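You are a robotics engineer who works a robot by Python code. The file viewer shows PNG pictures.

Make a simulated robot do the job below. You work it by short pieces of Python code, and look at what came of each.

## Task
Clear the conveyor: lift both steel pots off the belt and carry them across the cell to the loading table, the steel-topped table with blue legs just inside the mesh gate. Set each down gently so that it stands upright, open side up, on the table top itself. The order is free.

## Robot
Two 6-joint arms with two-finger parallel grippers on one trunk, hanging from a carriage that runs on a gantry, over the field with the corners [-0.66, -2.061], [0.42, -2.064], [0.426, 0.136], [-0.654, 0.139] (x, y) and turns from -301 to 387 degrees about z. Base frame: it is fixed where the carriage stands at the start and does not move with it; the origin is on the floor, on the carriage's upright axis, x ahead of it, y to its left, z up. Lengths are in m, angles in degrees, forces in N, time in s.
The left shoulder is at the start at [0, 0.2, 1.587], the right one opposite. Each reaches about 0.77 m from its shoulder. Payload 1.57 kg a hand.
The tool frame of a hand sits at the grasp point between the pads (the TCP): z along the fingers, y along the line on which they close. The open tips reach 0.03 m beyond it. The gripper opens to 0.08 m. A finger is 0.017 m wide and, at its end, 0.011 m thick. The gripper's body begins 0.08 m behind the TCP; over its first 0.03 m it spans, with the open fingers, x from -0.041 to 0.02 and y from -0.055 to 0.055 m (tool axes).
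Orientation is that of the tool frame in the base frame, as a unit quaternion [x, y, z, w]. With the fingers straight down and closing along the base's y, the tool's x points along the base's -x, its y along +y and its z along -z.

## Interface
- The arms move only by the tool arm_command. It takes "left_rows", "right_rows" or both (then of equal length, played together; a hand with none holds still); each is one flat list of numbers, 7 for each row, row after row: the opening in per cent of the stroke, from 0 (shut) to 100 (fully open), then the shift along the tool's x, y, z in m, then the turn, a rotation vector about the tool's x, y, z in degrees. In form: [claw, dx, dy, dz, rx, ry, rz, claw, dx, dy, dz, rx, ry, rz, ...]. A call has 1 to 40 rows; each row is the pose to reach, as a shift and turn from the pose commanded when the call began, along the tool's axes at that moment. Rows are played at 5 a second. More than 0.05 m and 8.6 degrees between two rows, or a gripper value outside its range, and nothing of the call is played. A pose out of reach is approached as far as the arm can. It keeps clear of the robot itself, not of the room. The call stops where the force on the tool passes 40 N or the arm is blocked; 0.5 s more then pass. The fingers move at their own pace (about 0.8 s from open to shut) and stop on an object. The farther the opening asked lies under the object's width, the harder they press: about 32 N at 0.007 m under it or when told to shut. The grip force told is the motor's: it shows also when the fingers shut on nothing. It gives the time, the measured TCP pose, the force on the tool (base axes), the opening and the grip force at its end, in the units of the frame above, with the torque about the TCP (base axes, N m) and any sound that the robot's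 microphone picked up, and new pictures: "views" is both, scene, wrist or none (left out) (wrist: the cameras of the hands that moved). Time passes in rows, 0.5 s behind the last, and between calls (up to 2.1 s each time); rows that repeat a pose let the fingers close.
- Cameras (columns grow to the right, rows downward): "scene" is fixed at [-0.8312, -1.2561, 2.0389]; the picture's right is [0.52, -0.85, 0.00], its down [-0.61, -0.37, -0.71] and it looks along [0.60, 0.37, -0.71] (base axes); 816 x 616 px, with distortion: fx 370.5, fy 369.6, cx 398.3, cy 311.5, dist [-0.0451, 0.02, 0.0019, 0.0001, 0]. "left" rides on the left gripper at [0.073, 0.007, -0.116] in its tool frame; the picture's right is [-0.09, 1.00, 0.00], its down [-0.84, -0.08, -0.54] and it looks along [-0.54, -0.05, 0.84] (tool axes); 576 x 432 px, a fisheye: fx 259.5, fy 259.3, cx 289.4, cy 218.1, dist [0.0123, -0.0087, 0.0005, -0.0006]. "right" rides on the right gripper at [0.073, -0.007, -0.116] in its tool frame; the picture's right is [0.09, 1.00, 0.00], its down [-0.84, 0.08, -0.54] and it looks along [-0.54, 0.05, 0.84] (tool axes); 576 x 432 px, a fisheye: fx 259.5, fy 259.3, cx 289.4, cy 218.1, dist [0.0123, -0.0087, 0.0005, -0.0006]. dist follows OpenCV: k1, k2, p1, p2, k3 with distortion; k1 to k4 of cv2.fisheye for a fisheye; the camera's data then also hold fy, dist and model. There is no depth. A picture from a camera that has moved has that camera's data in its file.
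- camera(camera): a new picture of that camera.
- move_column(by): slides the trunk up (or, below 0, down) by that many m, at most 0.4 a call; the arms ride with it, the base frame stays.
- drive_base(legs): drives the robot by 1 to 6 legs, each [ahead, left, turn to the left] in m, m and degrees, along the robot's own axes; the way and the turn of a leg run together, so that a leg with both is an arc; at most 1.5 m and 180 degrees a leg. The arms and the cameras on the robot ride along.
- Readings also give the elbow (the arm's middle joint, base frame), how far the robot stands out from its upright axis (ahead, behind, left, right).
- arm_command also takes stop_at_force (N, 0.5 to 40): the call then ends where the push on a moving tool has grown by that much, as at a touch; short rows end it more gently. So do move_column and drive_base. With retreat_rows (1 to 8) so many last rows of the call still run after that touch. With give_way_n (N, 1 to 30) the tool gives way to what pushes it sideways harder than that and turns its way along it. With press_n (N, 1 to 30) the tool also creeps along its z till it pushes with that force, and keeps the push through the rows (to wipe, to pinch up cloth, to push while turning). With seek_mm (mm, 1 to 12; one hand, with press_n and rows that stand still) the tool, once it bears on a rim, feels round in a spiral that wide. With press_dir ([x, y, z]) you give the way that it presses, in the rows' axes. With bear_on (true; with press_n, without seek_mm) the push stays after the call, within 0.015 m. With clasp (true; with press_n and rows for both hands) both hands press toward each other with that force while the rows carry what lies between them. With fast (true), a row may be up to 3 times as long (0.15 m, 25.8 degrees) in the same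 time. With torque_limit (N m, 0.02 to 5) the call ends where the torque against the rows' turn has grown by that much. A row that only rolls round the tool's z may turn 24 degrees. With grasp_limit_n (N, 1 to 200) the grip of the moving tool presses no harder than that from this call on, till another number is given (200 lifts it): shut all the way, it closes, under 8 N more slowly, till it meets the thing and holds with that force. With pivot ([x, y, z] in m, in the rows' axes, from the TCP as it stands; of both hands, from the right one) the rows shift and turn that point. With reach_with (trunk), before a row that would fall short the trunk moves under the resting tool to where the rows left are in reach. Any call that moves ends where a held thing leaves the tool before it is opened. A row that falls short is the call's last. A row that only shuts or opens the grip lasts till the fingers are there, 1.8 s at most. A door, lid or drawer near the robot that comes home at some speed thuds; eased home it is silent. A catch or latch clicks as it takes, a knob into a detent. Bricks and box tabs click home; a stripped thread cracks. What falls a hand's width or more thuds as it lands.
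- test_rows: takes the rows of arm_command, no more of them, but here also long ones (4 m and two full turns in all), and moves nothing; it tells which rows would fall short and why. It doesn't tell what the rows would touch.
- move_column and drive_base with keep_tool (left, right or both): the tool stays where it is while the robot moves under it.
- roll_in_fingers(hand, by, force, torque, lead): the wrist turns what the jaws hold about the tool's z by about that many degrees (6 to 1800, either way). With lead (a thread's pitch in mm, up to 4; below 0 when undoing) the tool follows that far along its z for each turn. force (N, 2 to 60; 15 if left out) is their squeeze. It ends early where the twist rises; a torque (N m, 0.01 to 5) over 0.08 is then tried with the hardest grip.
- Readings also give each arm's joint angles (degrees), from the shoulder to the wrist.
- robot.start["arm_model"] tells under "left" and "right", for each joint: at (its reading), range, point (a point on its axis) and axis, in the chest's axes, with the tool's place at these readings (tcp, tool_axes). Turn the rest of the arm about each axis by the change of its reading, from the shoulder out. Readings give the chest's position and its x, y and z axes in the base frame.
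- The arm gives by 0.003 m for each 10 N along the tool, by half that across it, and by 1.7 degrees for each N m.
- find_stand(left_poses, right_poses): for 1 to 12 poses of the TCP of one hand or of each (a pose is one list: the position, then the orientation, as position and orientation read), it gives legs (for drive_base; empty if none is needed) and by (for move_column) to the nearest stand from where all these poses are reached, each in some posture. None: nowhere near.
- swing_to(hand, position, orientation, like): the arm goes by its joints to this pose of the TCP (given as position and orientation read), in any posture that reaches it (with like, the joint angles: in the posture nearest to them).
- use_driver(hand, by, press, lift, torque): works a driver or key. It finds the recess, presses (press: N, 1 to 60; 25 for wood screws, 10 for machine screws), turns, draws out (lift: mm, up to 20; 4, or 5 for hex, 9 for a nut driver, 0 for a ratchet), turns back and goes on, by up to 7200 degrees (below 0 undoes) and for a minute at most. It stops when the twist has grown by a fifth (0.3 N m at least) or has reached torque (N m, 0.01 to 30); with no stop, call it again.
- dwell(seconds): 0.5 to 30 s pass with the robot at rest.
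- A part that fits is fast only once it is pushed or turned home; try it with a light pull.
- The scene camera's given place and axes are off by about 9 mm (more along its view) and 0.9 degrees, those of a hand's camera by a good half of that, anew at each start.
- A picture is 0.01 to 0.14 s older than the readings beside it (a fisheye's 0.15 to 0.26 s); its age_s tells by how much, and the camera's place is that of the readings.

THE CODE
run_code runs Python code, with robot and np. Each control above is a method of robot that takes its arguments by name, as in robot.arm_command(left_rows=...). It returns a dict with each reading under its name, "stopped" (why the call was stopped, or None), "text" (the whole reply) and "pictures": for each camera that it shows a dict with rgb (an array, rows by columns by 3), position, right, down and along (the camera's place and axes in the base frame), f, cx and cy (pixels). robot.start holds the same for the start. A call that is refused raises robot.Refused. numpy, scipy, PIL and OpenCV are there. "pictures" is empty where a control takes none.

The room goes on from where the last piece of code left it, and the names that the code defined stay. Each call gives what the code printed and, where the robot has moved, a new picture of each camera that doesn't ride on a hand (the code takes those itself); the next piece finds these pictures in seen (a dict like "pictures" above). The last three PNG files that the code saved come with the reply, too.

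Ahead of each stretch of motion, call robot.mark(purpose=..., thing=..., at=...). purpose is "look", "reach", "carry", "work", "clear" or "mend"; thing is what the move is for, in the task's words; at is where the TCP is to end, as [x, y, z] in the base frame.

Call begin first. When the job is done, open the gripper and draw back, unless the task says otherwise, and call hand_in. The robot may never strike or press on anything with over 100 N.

Request:
begin()

```text
The code runs in /workdir/runs/start0.
time: 0.0
left_position: [0.2285, 0.1997, 1.0004]
left_orientation: [0.001, 0.969, 0.0, 0.248]
left_force: [-0.2, 0.8, 0.7]
left_ft_torque: [0.03, 0.03, -0.03]
left_width: 0.0798
left_gripper_force: 0.0
left_joint angles: [0.0, -24.3, 0.0, 97.5, 0.0, -44.5, 0.1]
left_elbow: [-0.0935, 0.2034, 1.2977]
right_position: [0.3339, 0.0255, 0.9998]
right_orientation: [-0.001, 1.0, 0.0, 0.0]
right_force: [-0.3, -0.1, -0.1]
right_ft_torque: [0.01, 0.02, -0.02]
right_width: 0.0801
right_gripper_force: 0.1
right_joint angles: [-33.9, 42.7, 0.0, 12.3, 0.0, -55.0, 33.9]
right_elbow: [0.1904, -0.0686, 1.3869]
trunk travel left (down, up): [-0.587, 0.049]
robot x, y, heading: [0.0017, 0.004, -0.1]
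stands out: [0.385, 0.15, 0.263, 0.287]
chest position: [0.0007, 0.0003, 1.587]
chest axes: [[1.0, 0.0, 0.0], [0.0, 1.0, 0.0], [0.0, 0.0, 1.0]]
at 0 s; pictures: scene
```

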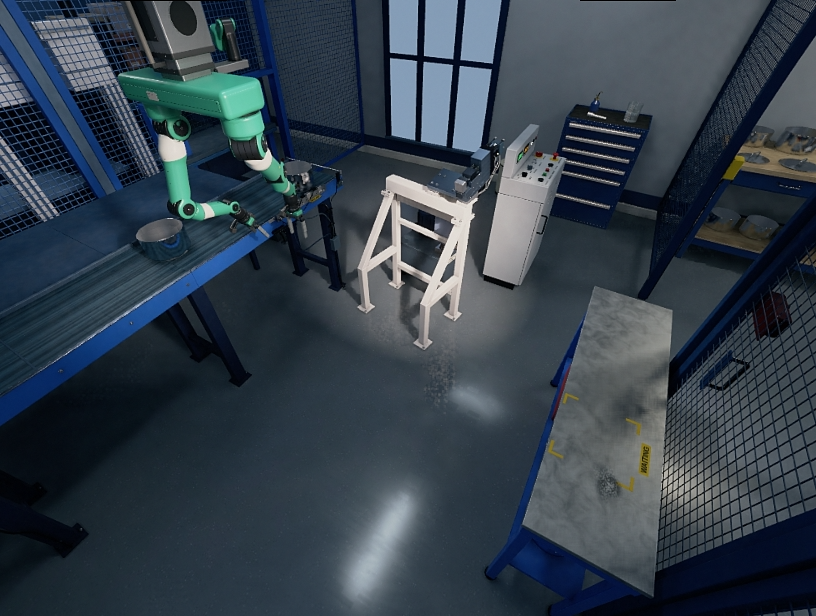

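```python
from PIL import Image
import cv2, json
print(robot.start.keys())
print({k:v for k,v in robot.start.items() if k not in('pictures','text')})
P={}
for c in ['scene','left','right']:
    r=robot.camera(camera=c)
    P[c]=r['pictures'][c]
    print(c,{k:v for k,v in P[c].items() if k!='rgb'})
Image.fromarray(P['left']['rgb']).resize((1152,864),Image.LANCZOS).save('l.png')
Image.fromarray(P['right']['rgb']).resize((1152,864),Image.LANCZOS).save('r.png')
Image.fromarray(P['scene']['rgb']).crop((90,110,370,320)).resize((1260,945),Image.LANCZOS).save('s.png')
```

```text
dict_keys(['stopped', 'text', 'time', 'left_position', 'left_orientation', 'left_force', 'left_ft_torque', 'left_width', 'left_gripper_force', 'left_joint angles', 'left_elbow', 'right_position', 'right_orientation', 'right_force', 'right_ft_torque', 'right_width', 'right_gripper_force', 'right_joint angles', 'right_elbow', 'trunk travel left (down, up)', 'robot x, y, heading', 'stands out', 'chest position', 'chest axes', 'pictures', 'arm_model'])
{'stopped': None, 'time': 0.0, 'left_position': [0.2285, 0.1997, 1.0004], 'left_orientation': [0.001, 0.969, 0.0, 0.248], 'left_force': [-0.2, 0.8, 0.7], 'left_ft_torque': [0.03, 0.03, -0.03], 'left_width': 0.0798, 'left_gripper_force': 0.0, 'left_joint angles': [0.0, -24.3, 0.0, 97.5, 0.0, -44.5, 0.1], 'left_elbow': [-0.0935, 0.2034, 1.2977], 'right_position': [0.3339, 0.0255, 0.9998], 'right_orientation': [-0.001, 1.0, 0.0, 0.0], 'right_force': [-0.3, -0.1, -0.1], 'right_ft_torque': [0.01, 0.02, -0.02], 'right_width': 0.0801, 'right_gripper_force': 0.1, 'right_joint angles': [-33.9, 42.7, 0.0, 12.3, 0.0, -55.0, 33.9], 'right_elbow': [0.1904, -0.0686, 1.3869], 'trunk travel left (down, up)': [-0.587, 0.049], 'robot x, y, heading': [0.0017, 0.004, -0.1], 'stands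 out': [0.385, 0.15, 0.263, 0.287], 'chest position': [0.0007, 0.0003, 1.587], 'chest axes': [[1.0, 0.0, 0.0], [0.0, 1.0, 0.0], [0.0, 0.0, 1.0]], 'arm_model': {'left': {'at': [-0.04, -24.31, 0.0, 97.51, -0.05, -44.49, 0.08], 'range': [[-107.0, 107.0], [-66.0, 124.0], [0.0, 0.0], [2.0, 147.0], [-164.0, 164.0], [-55.0, 115.0], [-172.0, 172.0]], 'point': [[0.0, 0.1996, 0.0952], [0.0, 0.1996, 0.0], [-0.0374, 0.1996, -0.0828], [-0.0942, 0.1996, -0.2898], [-0.0319, 0.1996, -0.3435], [0.1212, 0.1995, -0.3897], [0.1548, 0.1995, -0.4511]], 'axis': [[0.0, 0.0, 1.0], [-0.0006, -1.0, 0.0], [0.0, 0.0, 0.0], [-0.0006, -1.0, 0.0], [-0.9573, 0.0006, 0.2891], [-0.0009, -1.0, -0.0008], [-0.4803, -0.0003, 0.8771]], 'slides': [False, False, False, False, False, False, False], 'tcp': [0.2292, 0.1996, -0.5871], 'tool_axes': [[-0.8771, -0.0003, -0.4803], [-0.0004, 1.0, 0.0001], [0.4803, 0.0003, -0.8771]]}, 'right': {'at': [-33.9, 42.75, 0.0, 12.26, 0.0, -55.0, 33.9], 'range': [[-107.0, 107.0], [-66.0, 124.0], [0.0, 0.0], [2.0, 147.0], [-164.0, 164.0], [-55.0, 115.0], [-172.0, 172.0]], 'point': [[0.0, -0.1996, 0.0952], [0.0, -0.1996, 0.0], [0.0512, -0.1652, -0.0667], [0.191, -0.0712, -0.1997], [0.2263, -0.0475, -0.2702], [0.335, 0.0255, -0.3619], [0.335, 0.0256, -0.4319]], 'axis': [[0.0, 0.0, -1.0], [0.5578, -0.83, 0.0], [0.0, 0.0, 0.0], [0.5578, -0.83, 0.0], [0.68, 0.457, -0.5734], [0.5578, -0.83, 0.0], [0.0002, 0.0001, -1.0]], 'slides': [False, False, False, False, False, False, False], 'tcp': [0.335, 0.0256, -0.5869], 'tool_axes': [[-1.0, 0.0, -0.0002], [0.0, 1.0, 0.0001], [0.0002, 0.0001, -1.0]]}}}
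scene {'position': array([-0.8312, -1.2561,  2.0389]), 'right': array([ 0.5197, -0.8543,  0.    ]), 'down': array([-0.6052, -0.3682, -0.7058]), 'along': array([ 0.603 ,  0.3668, -0.7084]), 'f': 370.5, 'cx': 398.3, 'cy': 311.5, 'fy': 369.6, 'dist': array([-0.0451,  0.02  ,  0.0019,  0.0001,  0.    ]), 'model': 'radial', 'age_s': 0.066}
left {'position': array([0.1094, 0.206 , 1.0669]), 'right': array([0.0806, 0.9958, 0.0431]), 'down': array([ 0.4745, -0.0764,  0.877 ]), 'along': array([ 0.8766, -0.0502, -0.4786]), 'f': 259.5, 'cx': 289.4, 'cy': 218.1, 'fy': 259.3, 'dist': array([ 0.0123, -0.0087,  0.0005, -0.0006]), 'model': 'fisheye', 'age_s': 0.221}
right {'position': array([0.2621, 0.0185, 1.1154]), 'right': array([-9.250e-02,  9.957e-01, -9.000e-04]), 'down': array([0.8357, 0.0781, 0.5435]), 'along': array([ 0.5413,  0.0495, -0.8394]), 'f': 259.5, 'cx': 289.4, 'cy': 218.1, 'fy': 259.3, 'dist': array([ 0.0123, -0.0087,  0.0005, -0.0006]), 'model': 'fisheye', 'age_s': 0.185}
at 0 s; pictures: l.png, r.png, s.png
```

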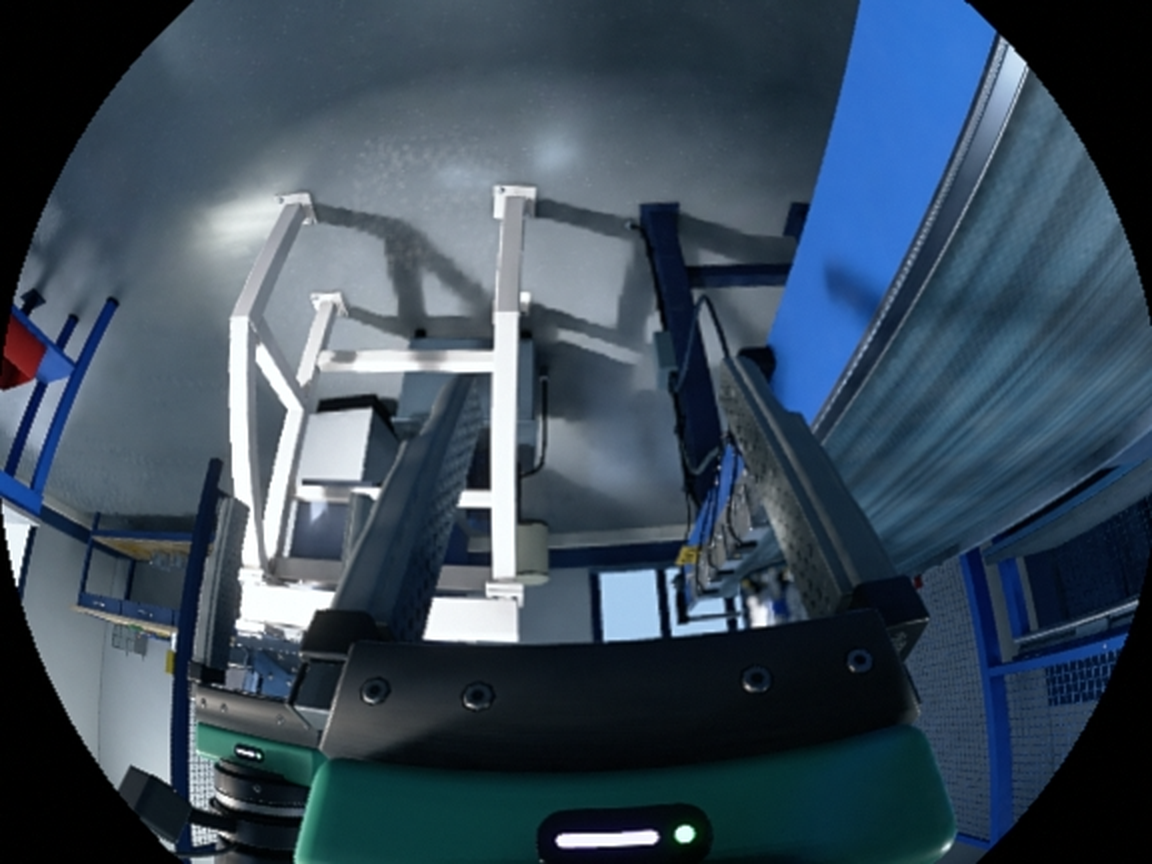

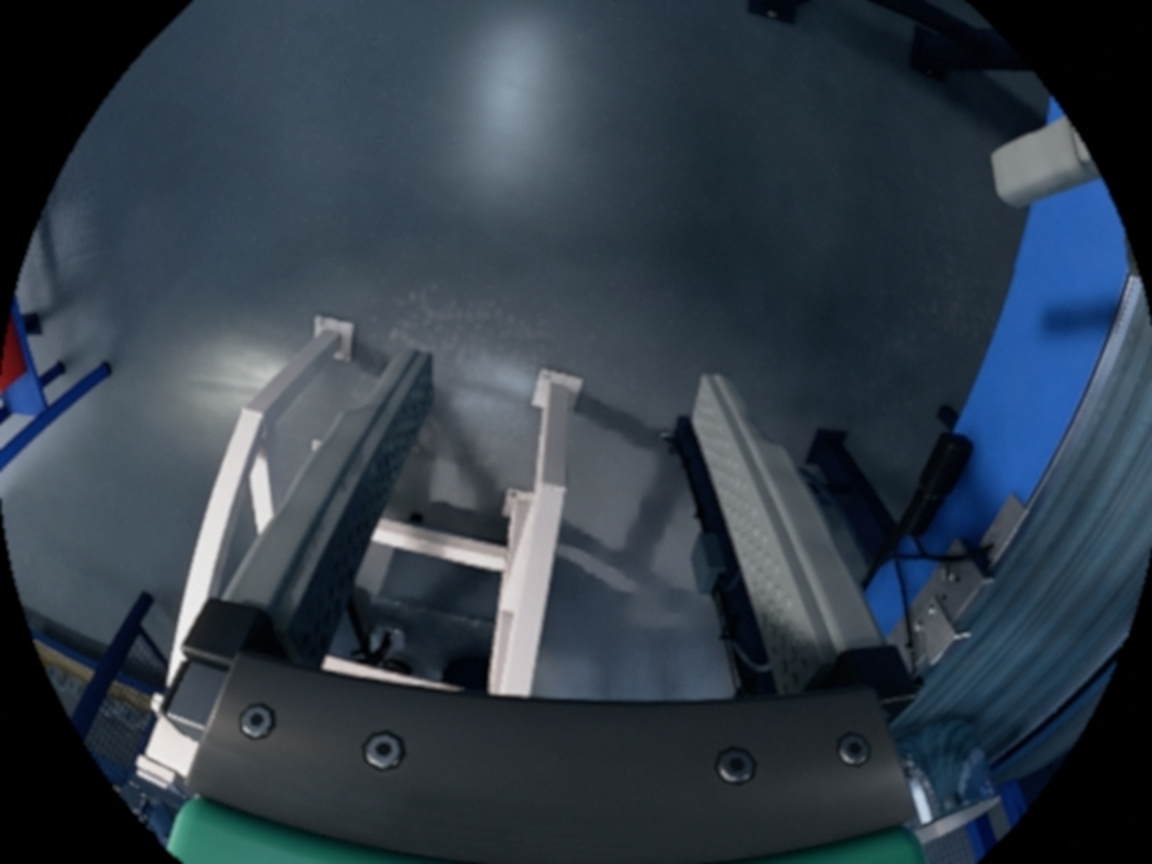

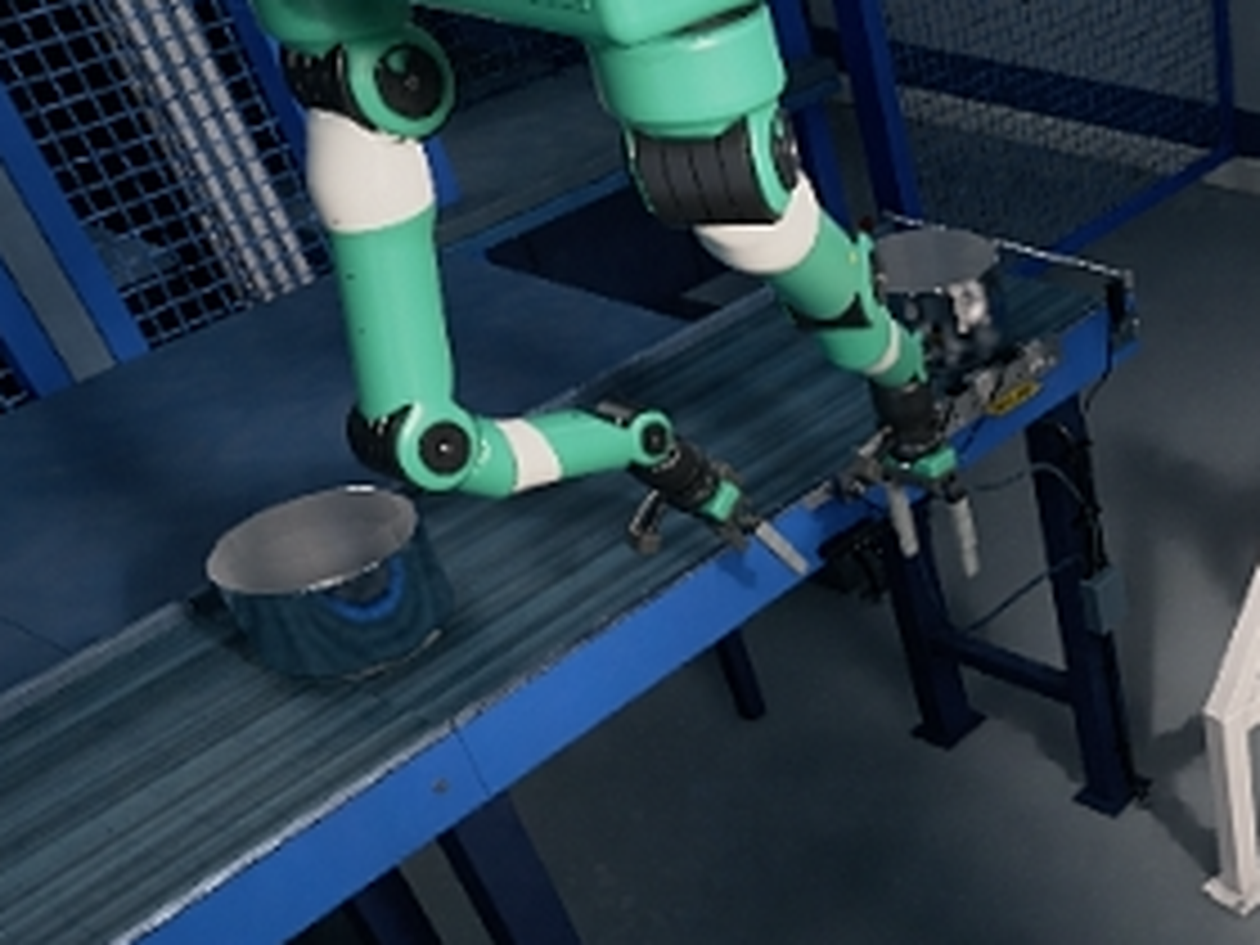

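```python
from scipy.spatial.transform import Rotation as Rot
from scipy.optimize import least_squares
def Kmat(c): return np.array([[c['f'],0,c['cx']],[0,c['fy'],c['cy']],[0,0,1.]])
def Rc(c): return np.array([c['right'],c['down'],c['along']])
def ray(c,uv):
    p=np.array(uv,float).reshape(-1,1,2)
    if c['model']=='fisheye':
        x=(p[:,0,0]-c['cx'])/c['f']; y=(p[:,0,1]-c['cy'])/c['fy']; td=np.hypot(x,y); t=td.copy(); k=c['dist']
        for _ in range(20): t=td/(1+k[0]*t**2+k[1]*t**4+k[2]*t**6+k[3]*t**8)
        d=np.c_[np.sin(t)*x/td,np.sin(t)*y/td,np.cos(t)]
    else:
        n=cv2.undistortPointsIter(p,Kmat(c),np.array(c['dist']),None,None,(3,50,1e-10)).reshape(-1,2)
        d=np.c_[n,np.ones(len(n))]
    d=d@Rc(c); d/=np.linalg.norm(d,axis=1)[:,None]
    return d
def proj(c,X):
    X=np.array(X,float).reshape(-1,3); q=(X-c['position'])@Rc(c).T
    if c['model']=='fisheye':
        r=np.hypot(q[:,0],q[:,1]); t=np.arctan2(r,q[:,2]); k=c['dist']; td=t*(1+k[0]*t**2+k[1]*t**4+k[2]*t**6+k[3]*t**8)
        return np.c_[c['cx']+c['f']*td*q[:,0]/r,c['cy']+c['fy']*td*q[:,1]/r]
    return cv2.projectPoints(q,np.zeros(3),np.zeros(3),Kmat(c),np.array(c['dist']))[0].reshape(-1,2)
def onz(c,uv,z):
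    d=ray(c,uv); return c['position']+d*((z-c['position'][2])/d[:,2])[:,None]
def tri(obs):
    A=np.zeros((3,3));b=np.zeros(3)
    for c,uv in obs:
        d=ray(c,uv)[0];M=np.eye(3)-np.outer(d,d);A+=M;b+=M@c['position']
    X=np.linalg.solve(A,b)
    return X,[ (proj(c,X)[0]-uv).round(1) for c,uv in obs]
def crop(c,box,s,name,gam=1.0,pts=None):
    im=c['rgb'].astype(float)/255
    im=(im**gam*255).astype(np.uint8)
    I=np.array(Image.fromarray(im).crop(box).resize(((box[2]-box[0])*s,(box[3]-box[1])*s),Image.BICUBIC)).copy()
    st=10 if s>=6 else 20 if s>=3 else 50
    for u in range((box[0]//st+1)*st,box[2],st):
        x=int((u-box[0]+.5)*s); cv2.line(I,(x,0),(x,8),(255,255,0),1); cv2.putText(I,str(u),(x-12,20),0,0.4,(255,255,0),1)
    for v in range((box[1]//st+1)*st,box[3],st):
        y=int((v-box[1]+.5)*s); cv2.line(I,(0,y),(8,y),(255,255,0),1); cv2.putText(I,str(v),(10,y+4),0,0.4,(255,255,0),1)
    if pts is not None:
        for p in pts: cv2.circle(I,(int((p[0]-box[0]+.5)*s),int((p[1]-box[1]+.5)*s)),1,(255,0,0),-1)
    Image.fromarray(I).save(name)
S0=P['scene'];L0=P['left'];R0=P['right']
crop(S0,(120,200,220,280),12,'a.png',0.7)
crop(S0,(260,140,360,230),12,'b.png',0.7)
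crop(S0,(470,260,710,616),3,'c.png',0.8)
print(proj(S0,[robot.start['left_position'],robot.start['right_position']]))
```

```text
[[264.95624796 226.32348223]
 [303.88929233 226.20574459]]
at 0 s; pictures: a.png, b.png, c.png
```

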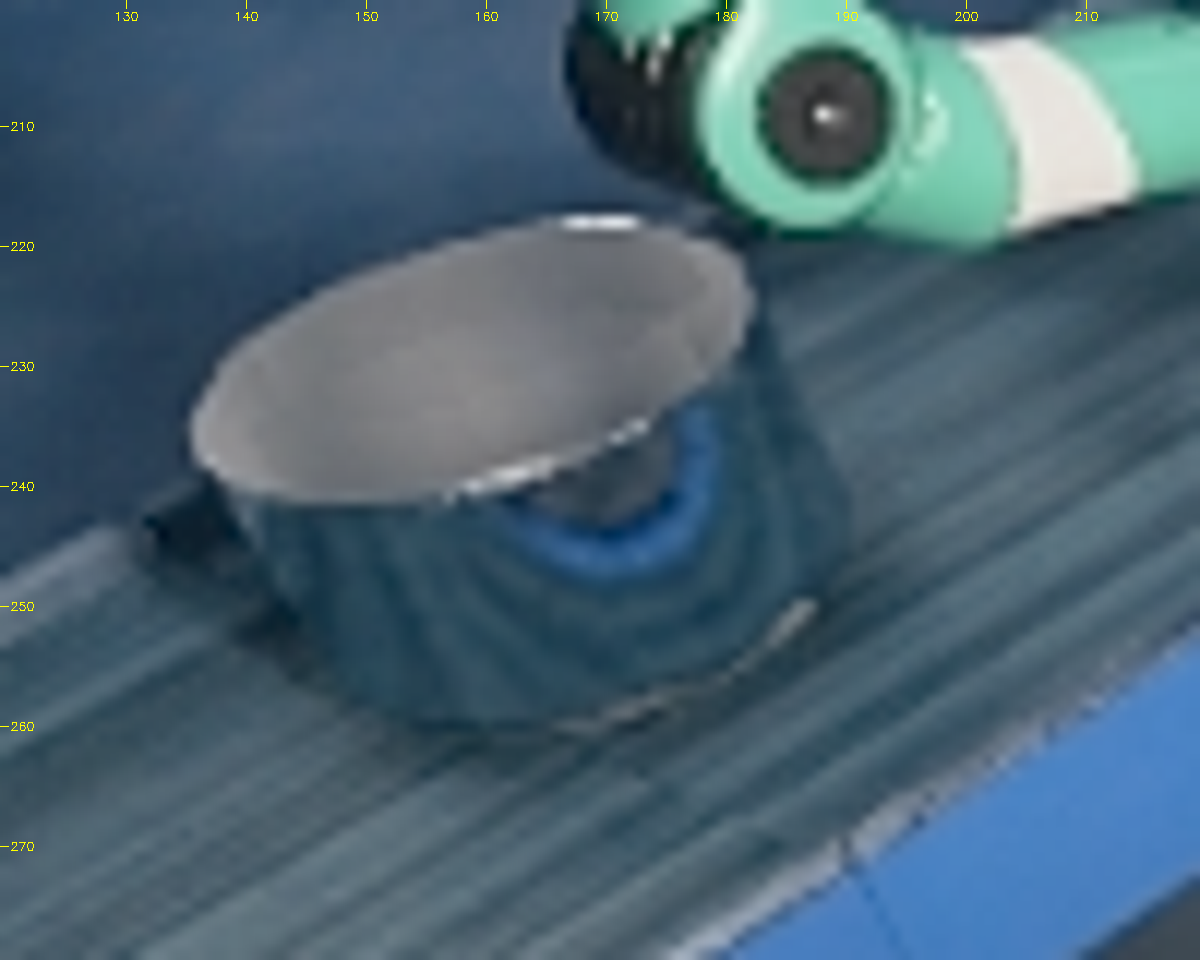

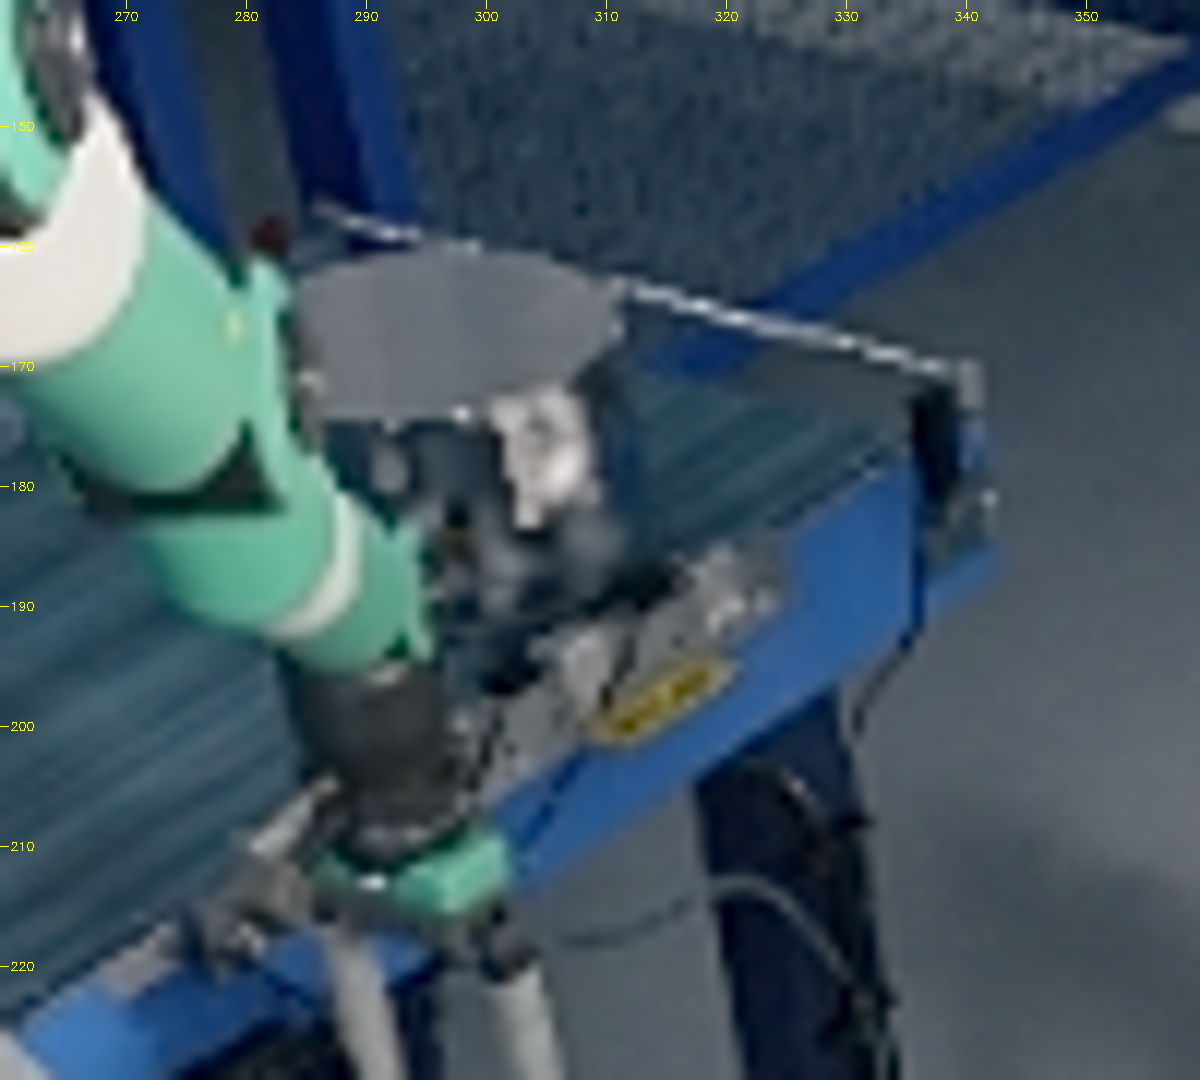

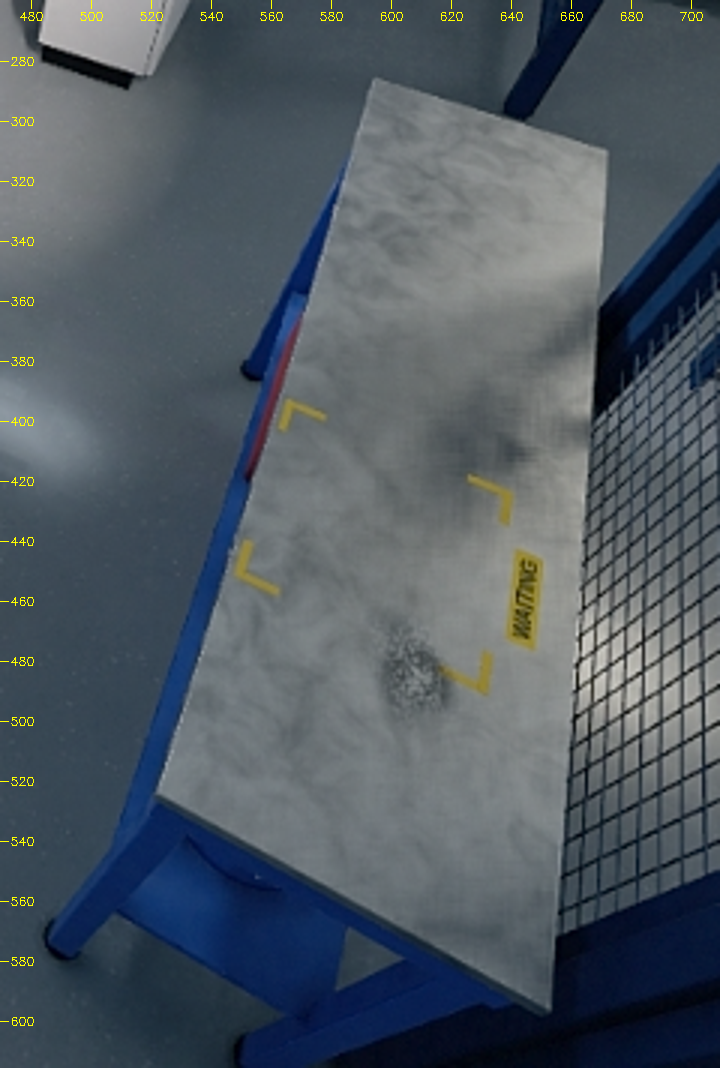

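```python
np.set_printoptions(precision=4,suppress=True,linewidth=150)
print('feet',onz(S0,[(490,573),(554,383),(554,610)],0.0))
for z in (0.7,0.75,0.8,0.85,0.9):
    print(z,onz(S0,[(521.5,524),(594,285.5),(672,310),(653,597)],z).round(3)[:,:2].tolist())
# stand feet: cross-check calibrations
print(tri([(S0,(365.5,308)),(L0,(257.5,100)),(R0,(279,192))]))
print(tri([(S0,(422,344)),(L0,(148,103)),(R0,(167,168))]))
crop(L0,(330,0,576,330),4,'a.png',0.8)
crop(R0,(380,60,576,432),3,'b.png',0.7)
crop(S0,(0,150,360,450),3,'c.png',0.7)
```

```text
feet [[-0.3296 -1.4451  0.    ]
 [ 0.8693 -1.417   0.    ]
 [-0.3128 -1.735   0.    ]]
0.7 [[-0.322, -1.418], [1.05, -1.385], [1.064, -1.778], [-0.311, -1.811]]
0.75 [[-0.341, -1.412], [0.98, -1.38], [0.993, -1.758], [-0.33, -1.79]]
0.8 [[-0.36, -1.406], [0.909, -1.375], [0.922, -1.739], [-0.35, -1.769]]
0.85 [[-0.379, -1.4], [0.839, -1.371], [0.852, -1.719], [-0.369, -1.749]]
0.9 [[-0.398, -1.394], [0.769, -1.366], [0.781, -1.7], [-0.389, -1.728]]
(array([0.8232, 0.0336, 0.0098]), [array([ 2. , -2.1]), array([-1.7, -2.7]), array([ 2.9, -1.3])])
(array([ 0.7275, -0.5211,  0.0071]), [array([ 1.8, -1.8]), array([-1.7, -0.2]), array([ 3.1, -2.5])])
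at 0 s; pictures: a.png, b.png, c.png
```

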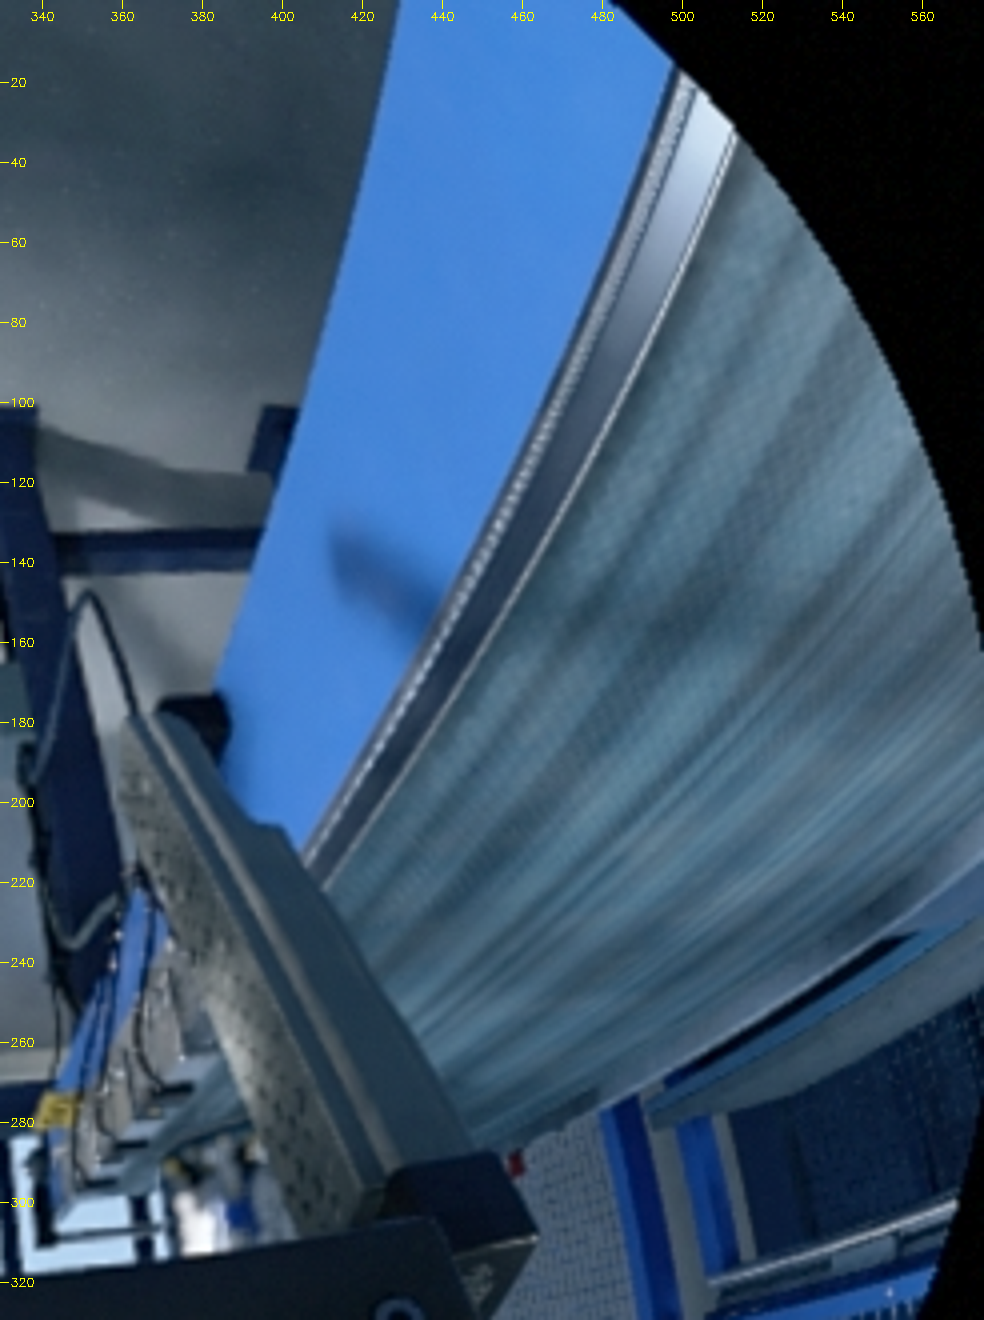

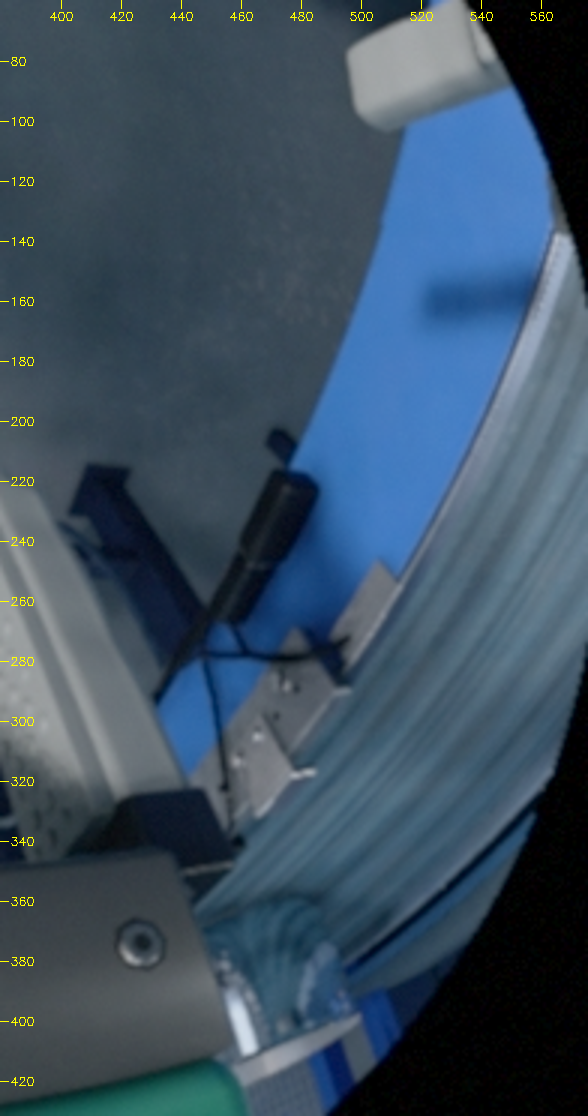

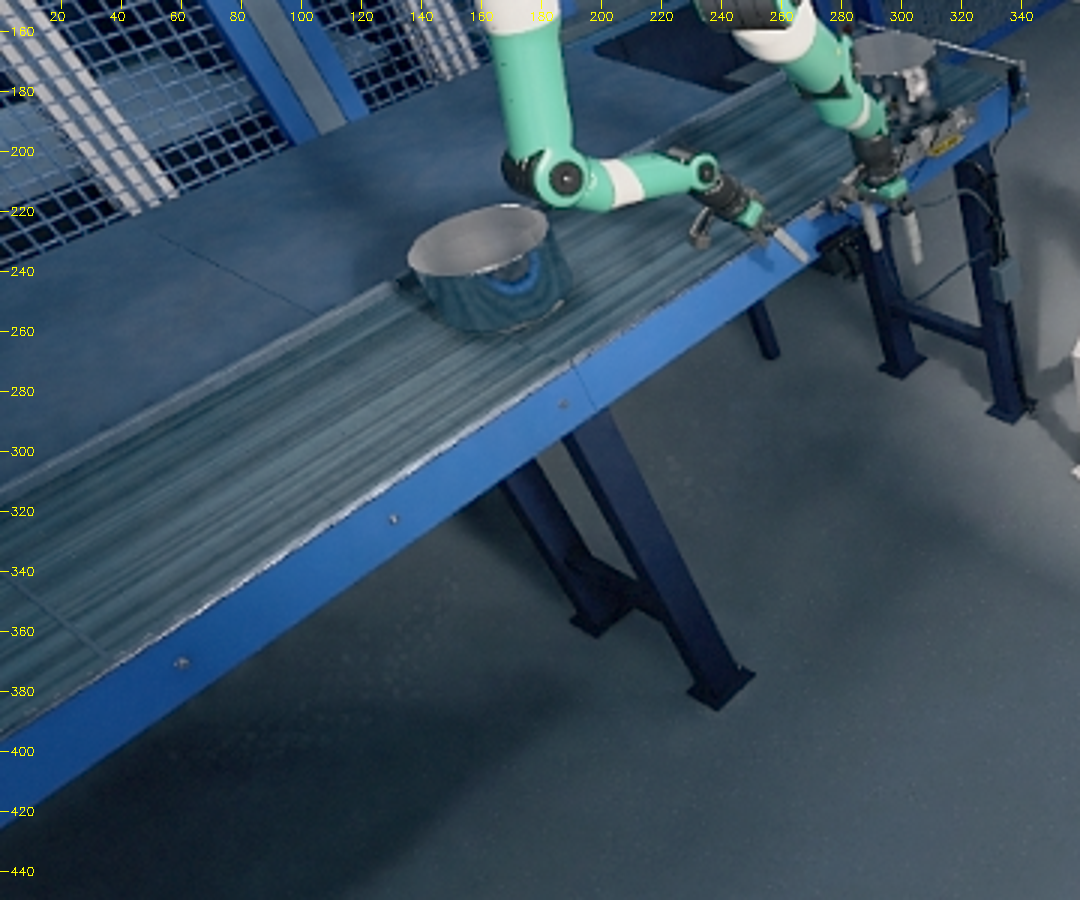

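```python
def linefit(obs):
    def res(p):
        y0,z0,k=p; out=[]
        for c,uv in obs:
            d=ray(c,uv); A=np.array([0,y0,z0])-c['position']; n=np.cross(A,[1,k,0]); n/=np.linalg.norm(n)
            out+=list(d@n*c['f'])
        return out
    s=least_squares(res,[0.3,0.9,0]); return s.x,np.round(s.fun,1)
top=[(S0,[(10,390),(100,332),(190,272.5),(219,253),(335,177.5)]),(L0,[(497,17),(465,97),(440,150),(405,212)]),(R0,[(563,138),(550,178),(533,217),(513,252)])]
print(linefit(top))
bot=[(S0,[(0,426),(100,354),(200,286.5),(320,202)]),(L0,[(429,2),(416,60),(404,100),(384,170)]),(R0,[(515,103),(506,140),(497,164),(478,213)])]
print(linefit(bot))
far=[(S0,[(10,309),(100,259.5),(128,244)]),(L0,[(560,233),(497,269)]),(R0,[(559,326),(497,381)])]
print(linefit(far))
rimA=[(135.3,235),(137,238.6),(142,240.6),(149,241.3),(157,240.6),(165,238.3),(172,235.3),(178,231.5),(181.5,227),(182,223.5),(180,220.3),(175,218.3),(169,217.5),(162,218.2),(154,220.8),(146,224.5),(139,229.6)]
rimB=[(284,164.5),(288,162),(294,160.3),(301,160.2),(307,162),(311,165),(310,168.5),(306,171.5),(299,174),(292,174.5),(286,174)]
def circ(X):
    s=least_squares(lambda p:np.hypot(X[:,0]-p[0],X[:,1]-p[1])-p[2],[*X[:,:2].mean(0),.1]); return s.x,np.abs(s.fun).max()
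for z in (1.0,1.05,1.08,1.1,1.12,1.15):
    print(z,circ(onz(S0,rimA,z)),circ(onz(S0,rimB,z)))
```

```text
(array([0.3351, 0.9206, 0.0119]), array([ 1.5,  1.5,  1. ,  0.5, -0.7, -2.5,  0.4,  1. ,  2.2, -0. , -0.5, -0.6,  0.3]))
(array([0.3431, 0.8119, 0.0126]), array([ 1.7, -0.4,  0.7, -1.2, -1.9, -0.4,  1.7,  1.2, -0. , -0.7,  0.4, -0.1]))
(array([0.758 , 0.9536, 0.0115]), array([ 0.9, -0.3, -0.6, -1.4,  2.4, -1. ,  0.4]))
1.0 (array([-0.0725,  0.6632,  0.1114]), np.float64(0.00531236815654669)) (array([0.8522, 0.5642, 0.1076]), np.float64(0.01145312266562766))
1.05 (array([-0.109 ,  0.5708,  0.1061]), np.float64(0.0050566954151555765)) (array([0.7712, 0.4766, 0.1024]), np.float64(0.010901908744334346))
1.08 (array([-0.131 ,  0.5154,  0.1029]), np.float64(0.004903291771260032)) (array([0.7226, 0.4241, 0.0993]), np.float64(0.010571180392995358))
1.1 (array([-0.1456,  0.4784,  0.1007]), np.float64(0.004801022674997477)) (array([0.6902, 0.389 , 0.0972]), np.float64(0.010350694825751891))
1.12 (array([-0.1602,  0.4415,  0.0986]), np.float64(0.004698753578272485)) (array([0.6578, 0.354 , 0.0952]), np.float64(0.010130209257735626))
1.15 (array([-0.1821,  0.386 ,  0.0954]), np.float64(0.0045453499332610975)) (array([0.6092, 0.3014, 0.0921]), np.float64(0.009799480906356045))
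at 0 s; pictures: none, as the robot has not moved
```

```python
th=np.linspace(0,2*np.pi,721)
def ring(x,y,z,r,th=th): return np.c_[x+r*np.cos(th),y+r*np.sin(th),np.full(len(th),z)]
def dring(c,uv,x,y,z,r):
    q=proj(c,ring(x,y,z,r)); uv=np.array(uv,float)
    a=q[:-1];b=q[1:];ab=b-a
    out=[]
    for p in uv:
        t=np.clip(((p-a)*ab).sum(1)/(ab**2).sum(1),0,1); d=np.linalg.norm(a+t[:,None]*ab-p,axis=1); i=d.argmin()
        out.append(d[i]*np.sign(ab[i,0]*(p-a[i])[1]-ab[i,1]*(p-a[i])[0]))
    return np.array(out)
botA=[(150,258.5),(160,260.7),(170,260.3),(180,256),(187,250.5),(190,243)]
s=least_squares(lambda p:np.r_[dring(S0,rimA,p[0],p[1],p[2],p[3]),dring(S0,botA,p[0],p[1],0.922,p[3]-0.006)],[-0.11,0.57,1.05,0.1]);print(s.x,s.fun.round(1)); A=s.x
crop(R0,(430,340,530,432),10,'a.png',0.8)
crop(L0,(350,265,430,330),12,'b.png',0.8)
```

```text
[-0.1058  0.583   1.0436  0.1075] [ 0.3  0.3 -0.2 -0.2 -0.1 -0.2 -0.2  0.1 -0.  -0.   0.2  0.1  0.4  0.3 -0.4 -0.7 -0.7  0.4 -0.3  0.5 -0.  -0.3  0.1]
at 0 s; pictures: a.png, b.png
```

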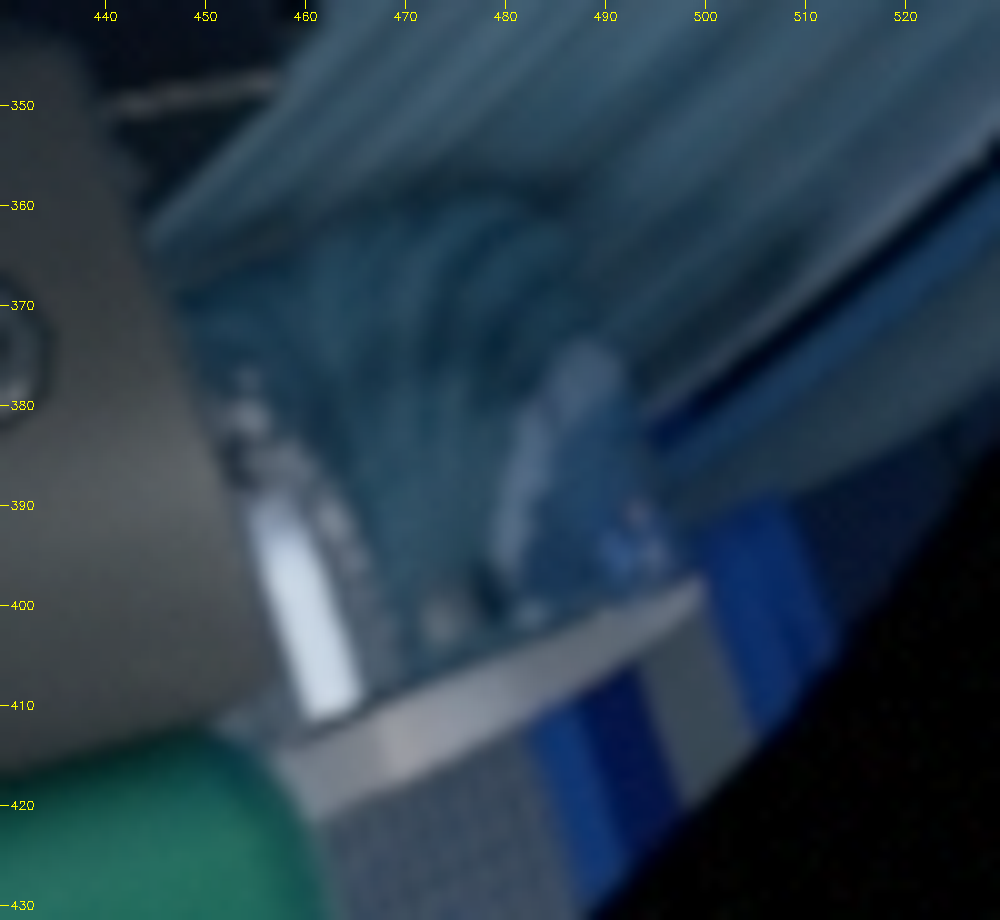

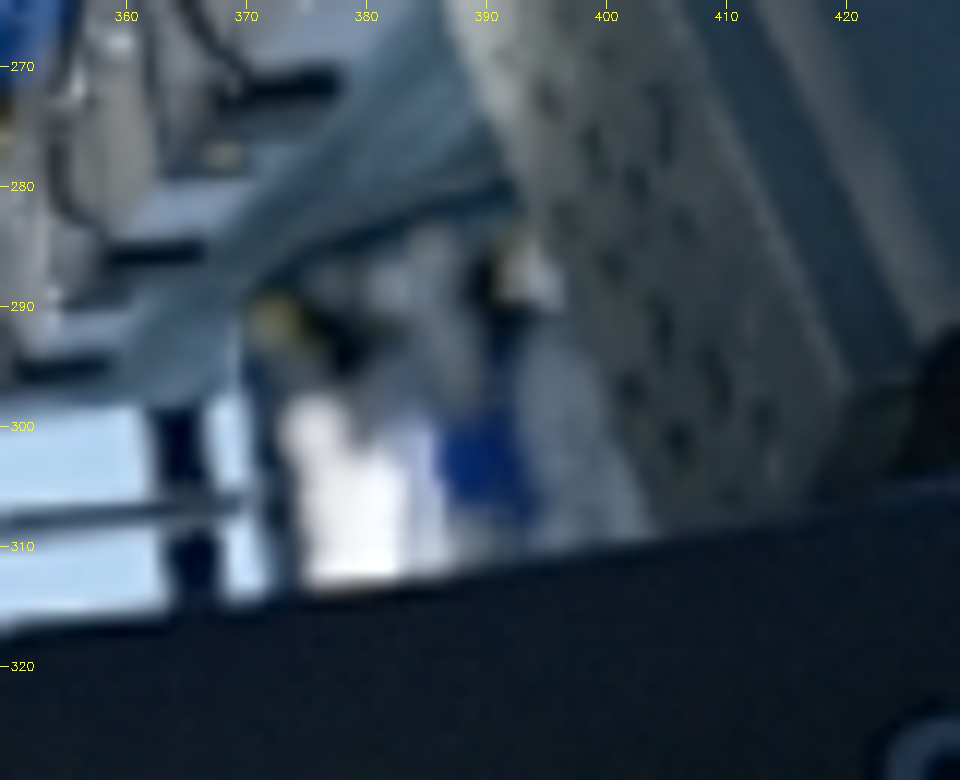

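```python
rimBR=[(458,414),(470,409),(485,402.5),(499,397.5),(461,421.5),(475,415),(490,407),(499.7,400)]
botBR=[(450,368),(460,363),(470,360),(479,359)]
botBL=[(372,288),(380,284),(391,281)]
s=least_squares(lambda p:np.r_[dring(S0,rimB,*p[:4]),dring(R0,rimBR,*p[:4]),dring(R0,botBR,p[0],p[1],p[4],p[3]-0.008),dring(L0,botBL,p[0],p[1],p[4],p[3]-0.008)],[0.77,0.48,1.05,0.1,0.92]);print(s.x,s.fun.round(1)); B=s.x
crop(R0,(430,340,530,432),10,'a.png',0.8,pts=np.r_[proj(R0,ring(*B[:4]))[::10],proj(R0,ring(B[0],B[1],B[4],B[3]-.008))[::10]])
crop(S0,(260,140,360,230),10,'b.png',0.7,pts=np.r_[proj(S0,ring(*B[:4]))[::10],proj(S0,ring(B[0],B[1],B[4],B[3]-.008))[::10]])
Image.fromarray((255*(S0['rgb']/255.)**0.6).astype(np.uint8)).resize((1632,1232),Image.LANCZOS).save('c.png')
```

```text
[0.7885 0.4627 1.0487 0.0948 0.9354] [ 1.5  1.5  1.3  0.5 -0.9 -2.4 -1.6 -0.4  0.7  1.2  2.1  0.7  0.3  0.2 -0.6  0.5  0.2  0.2 -0.3 -1.3 -0.8 -1.4 -2.5  2.1  2.4  2. ]
at 0 s; pictures: a.png, b.png, c.png
```

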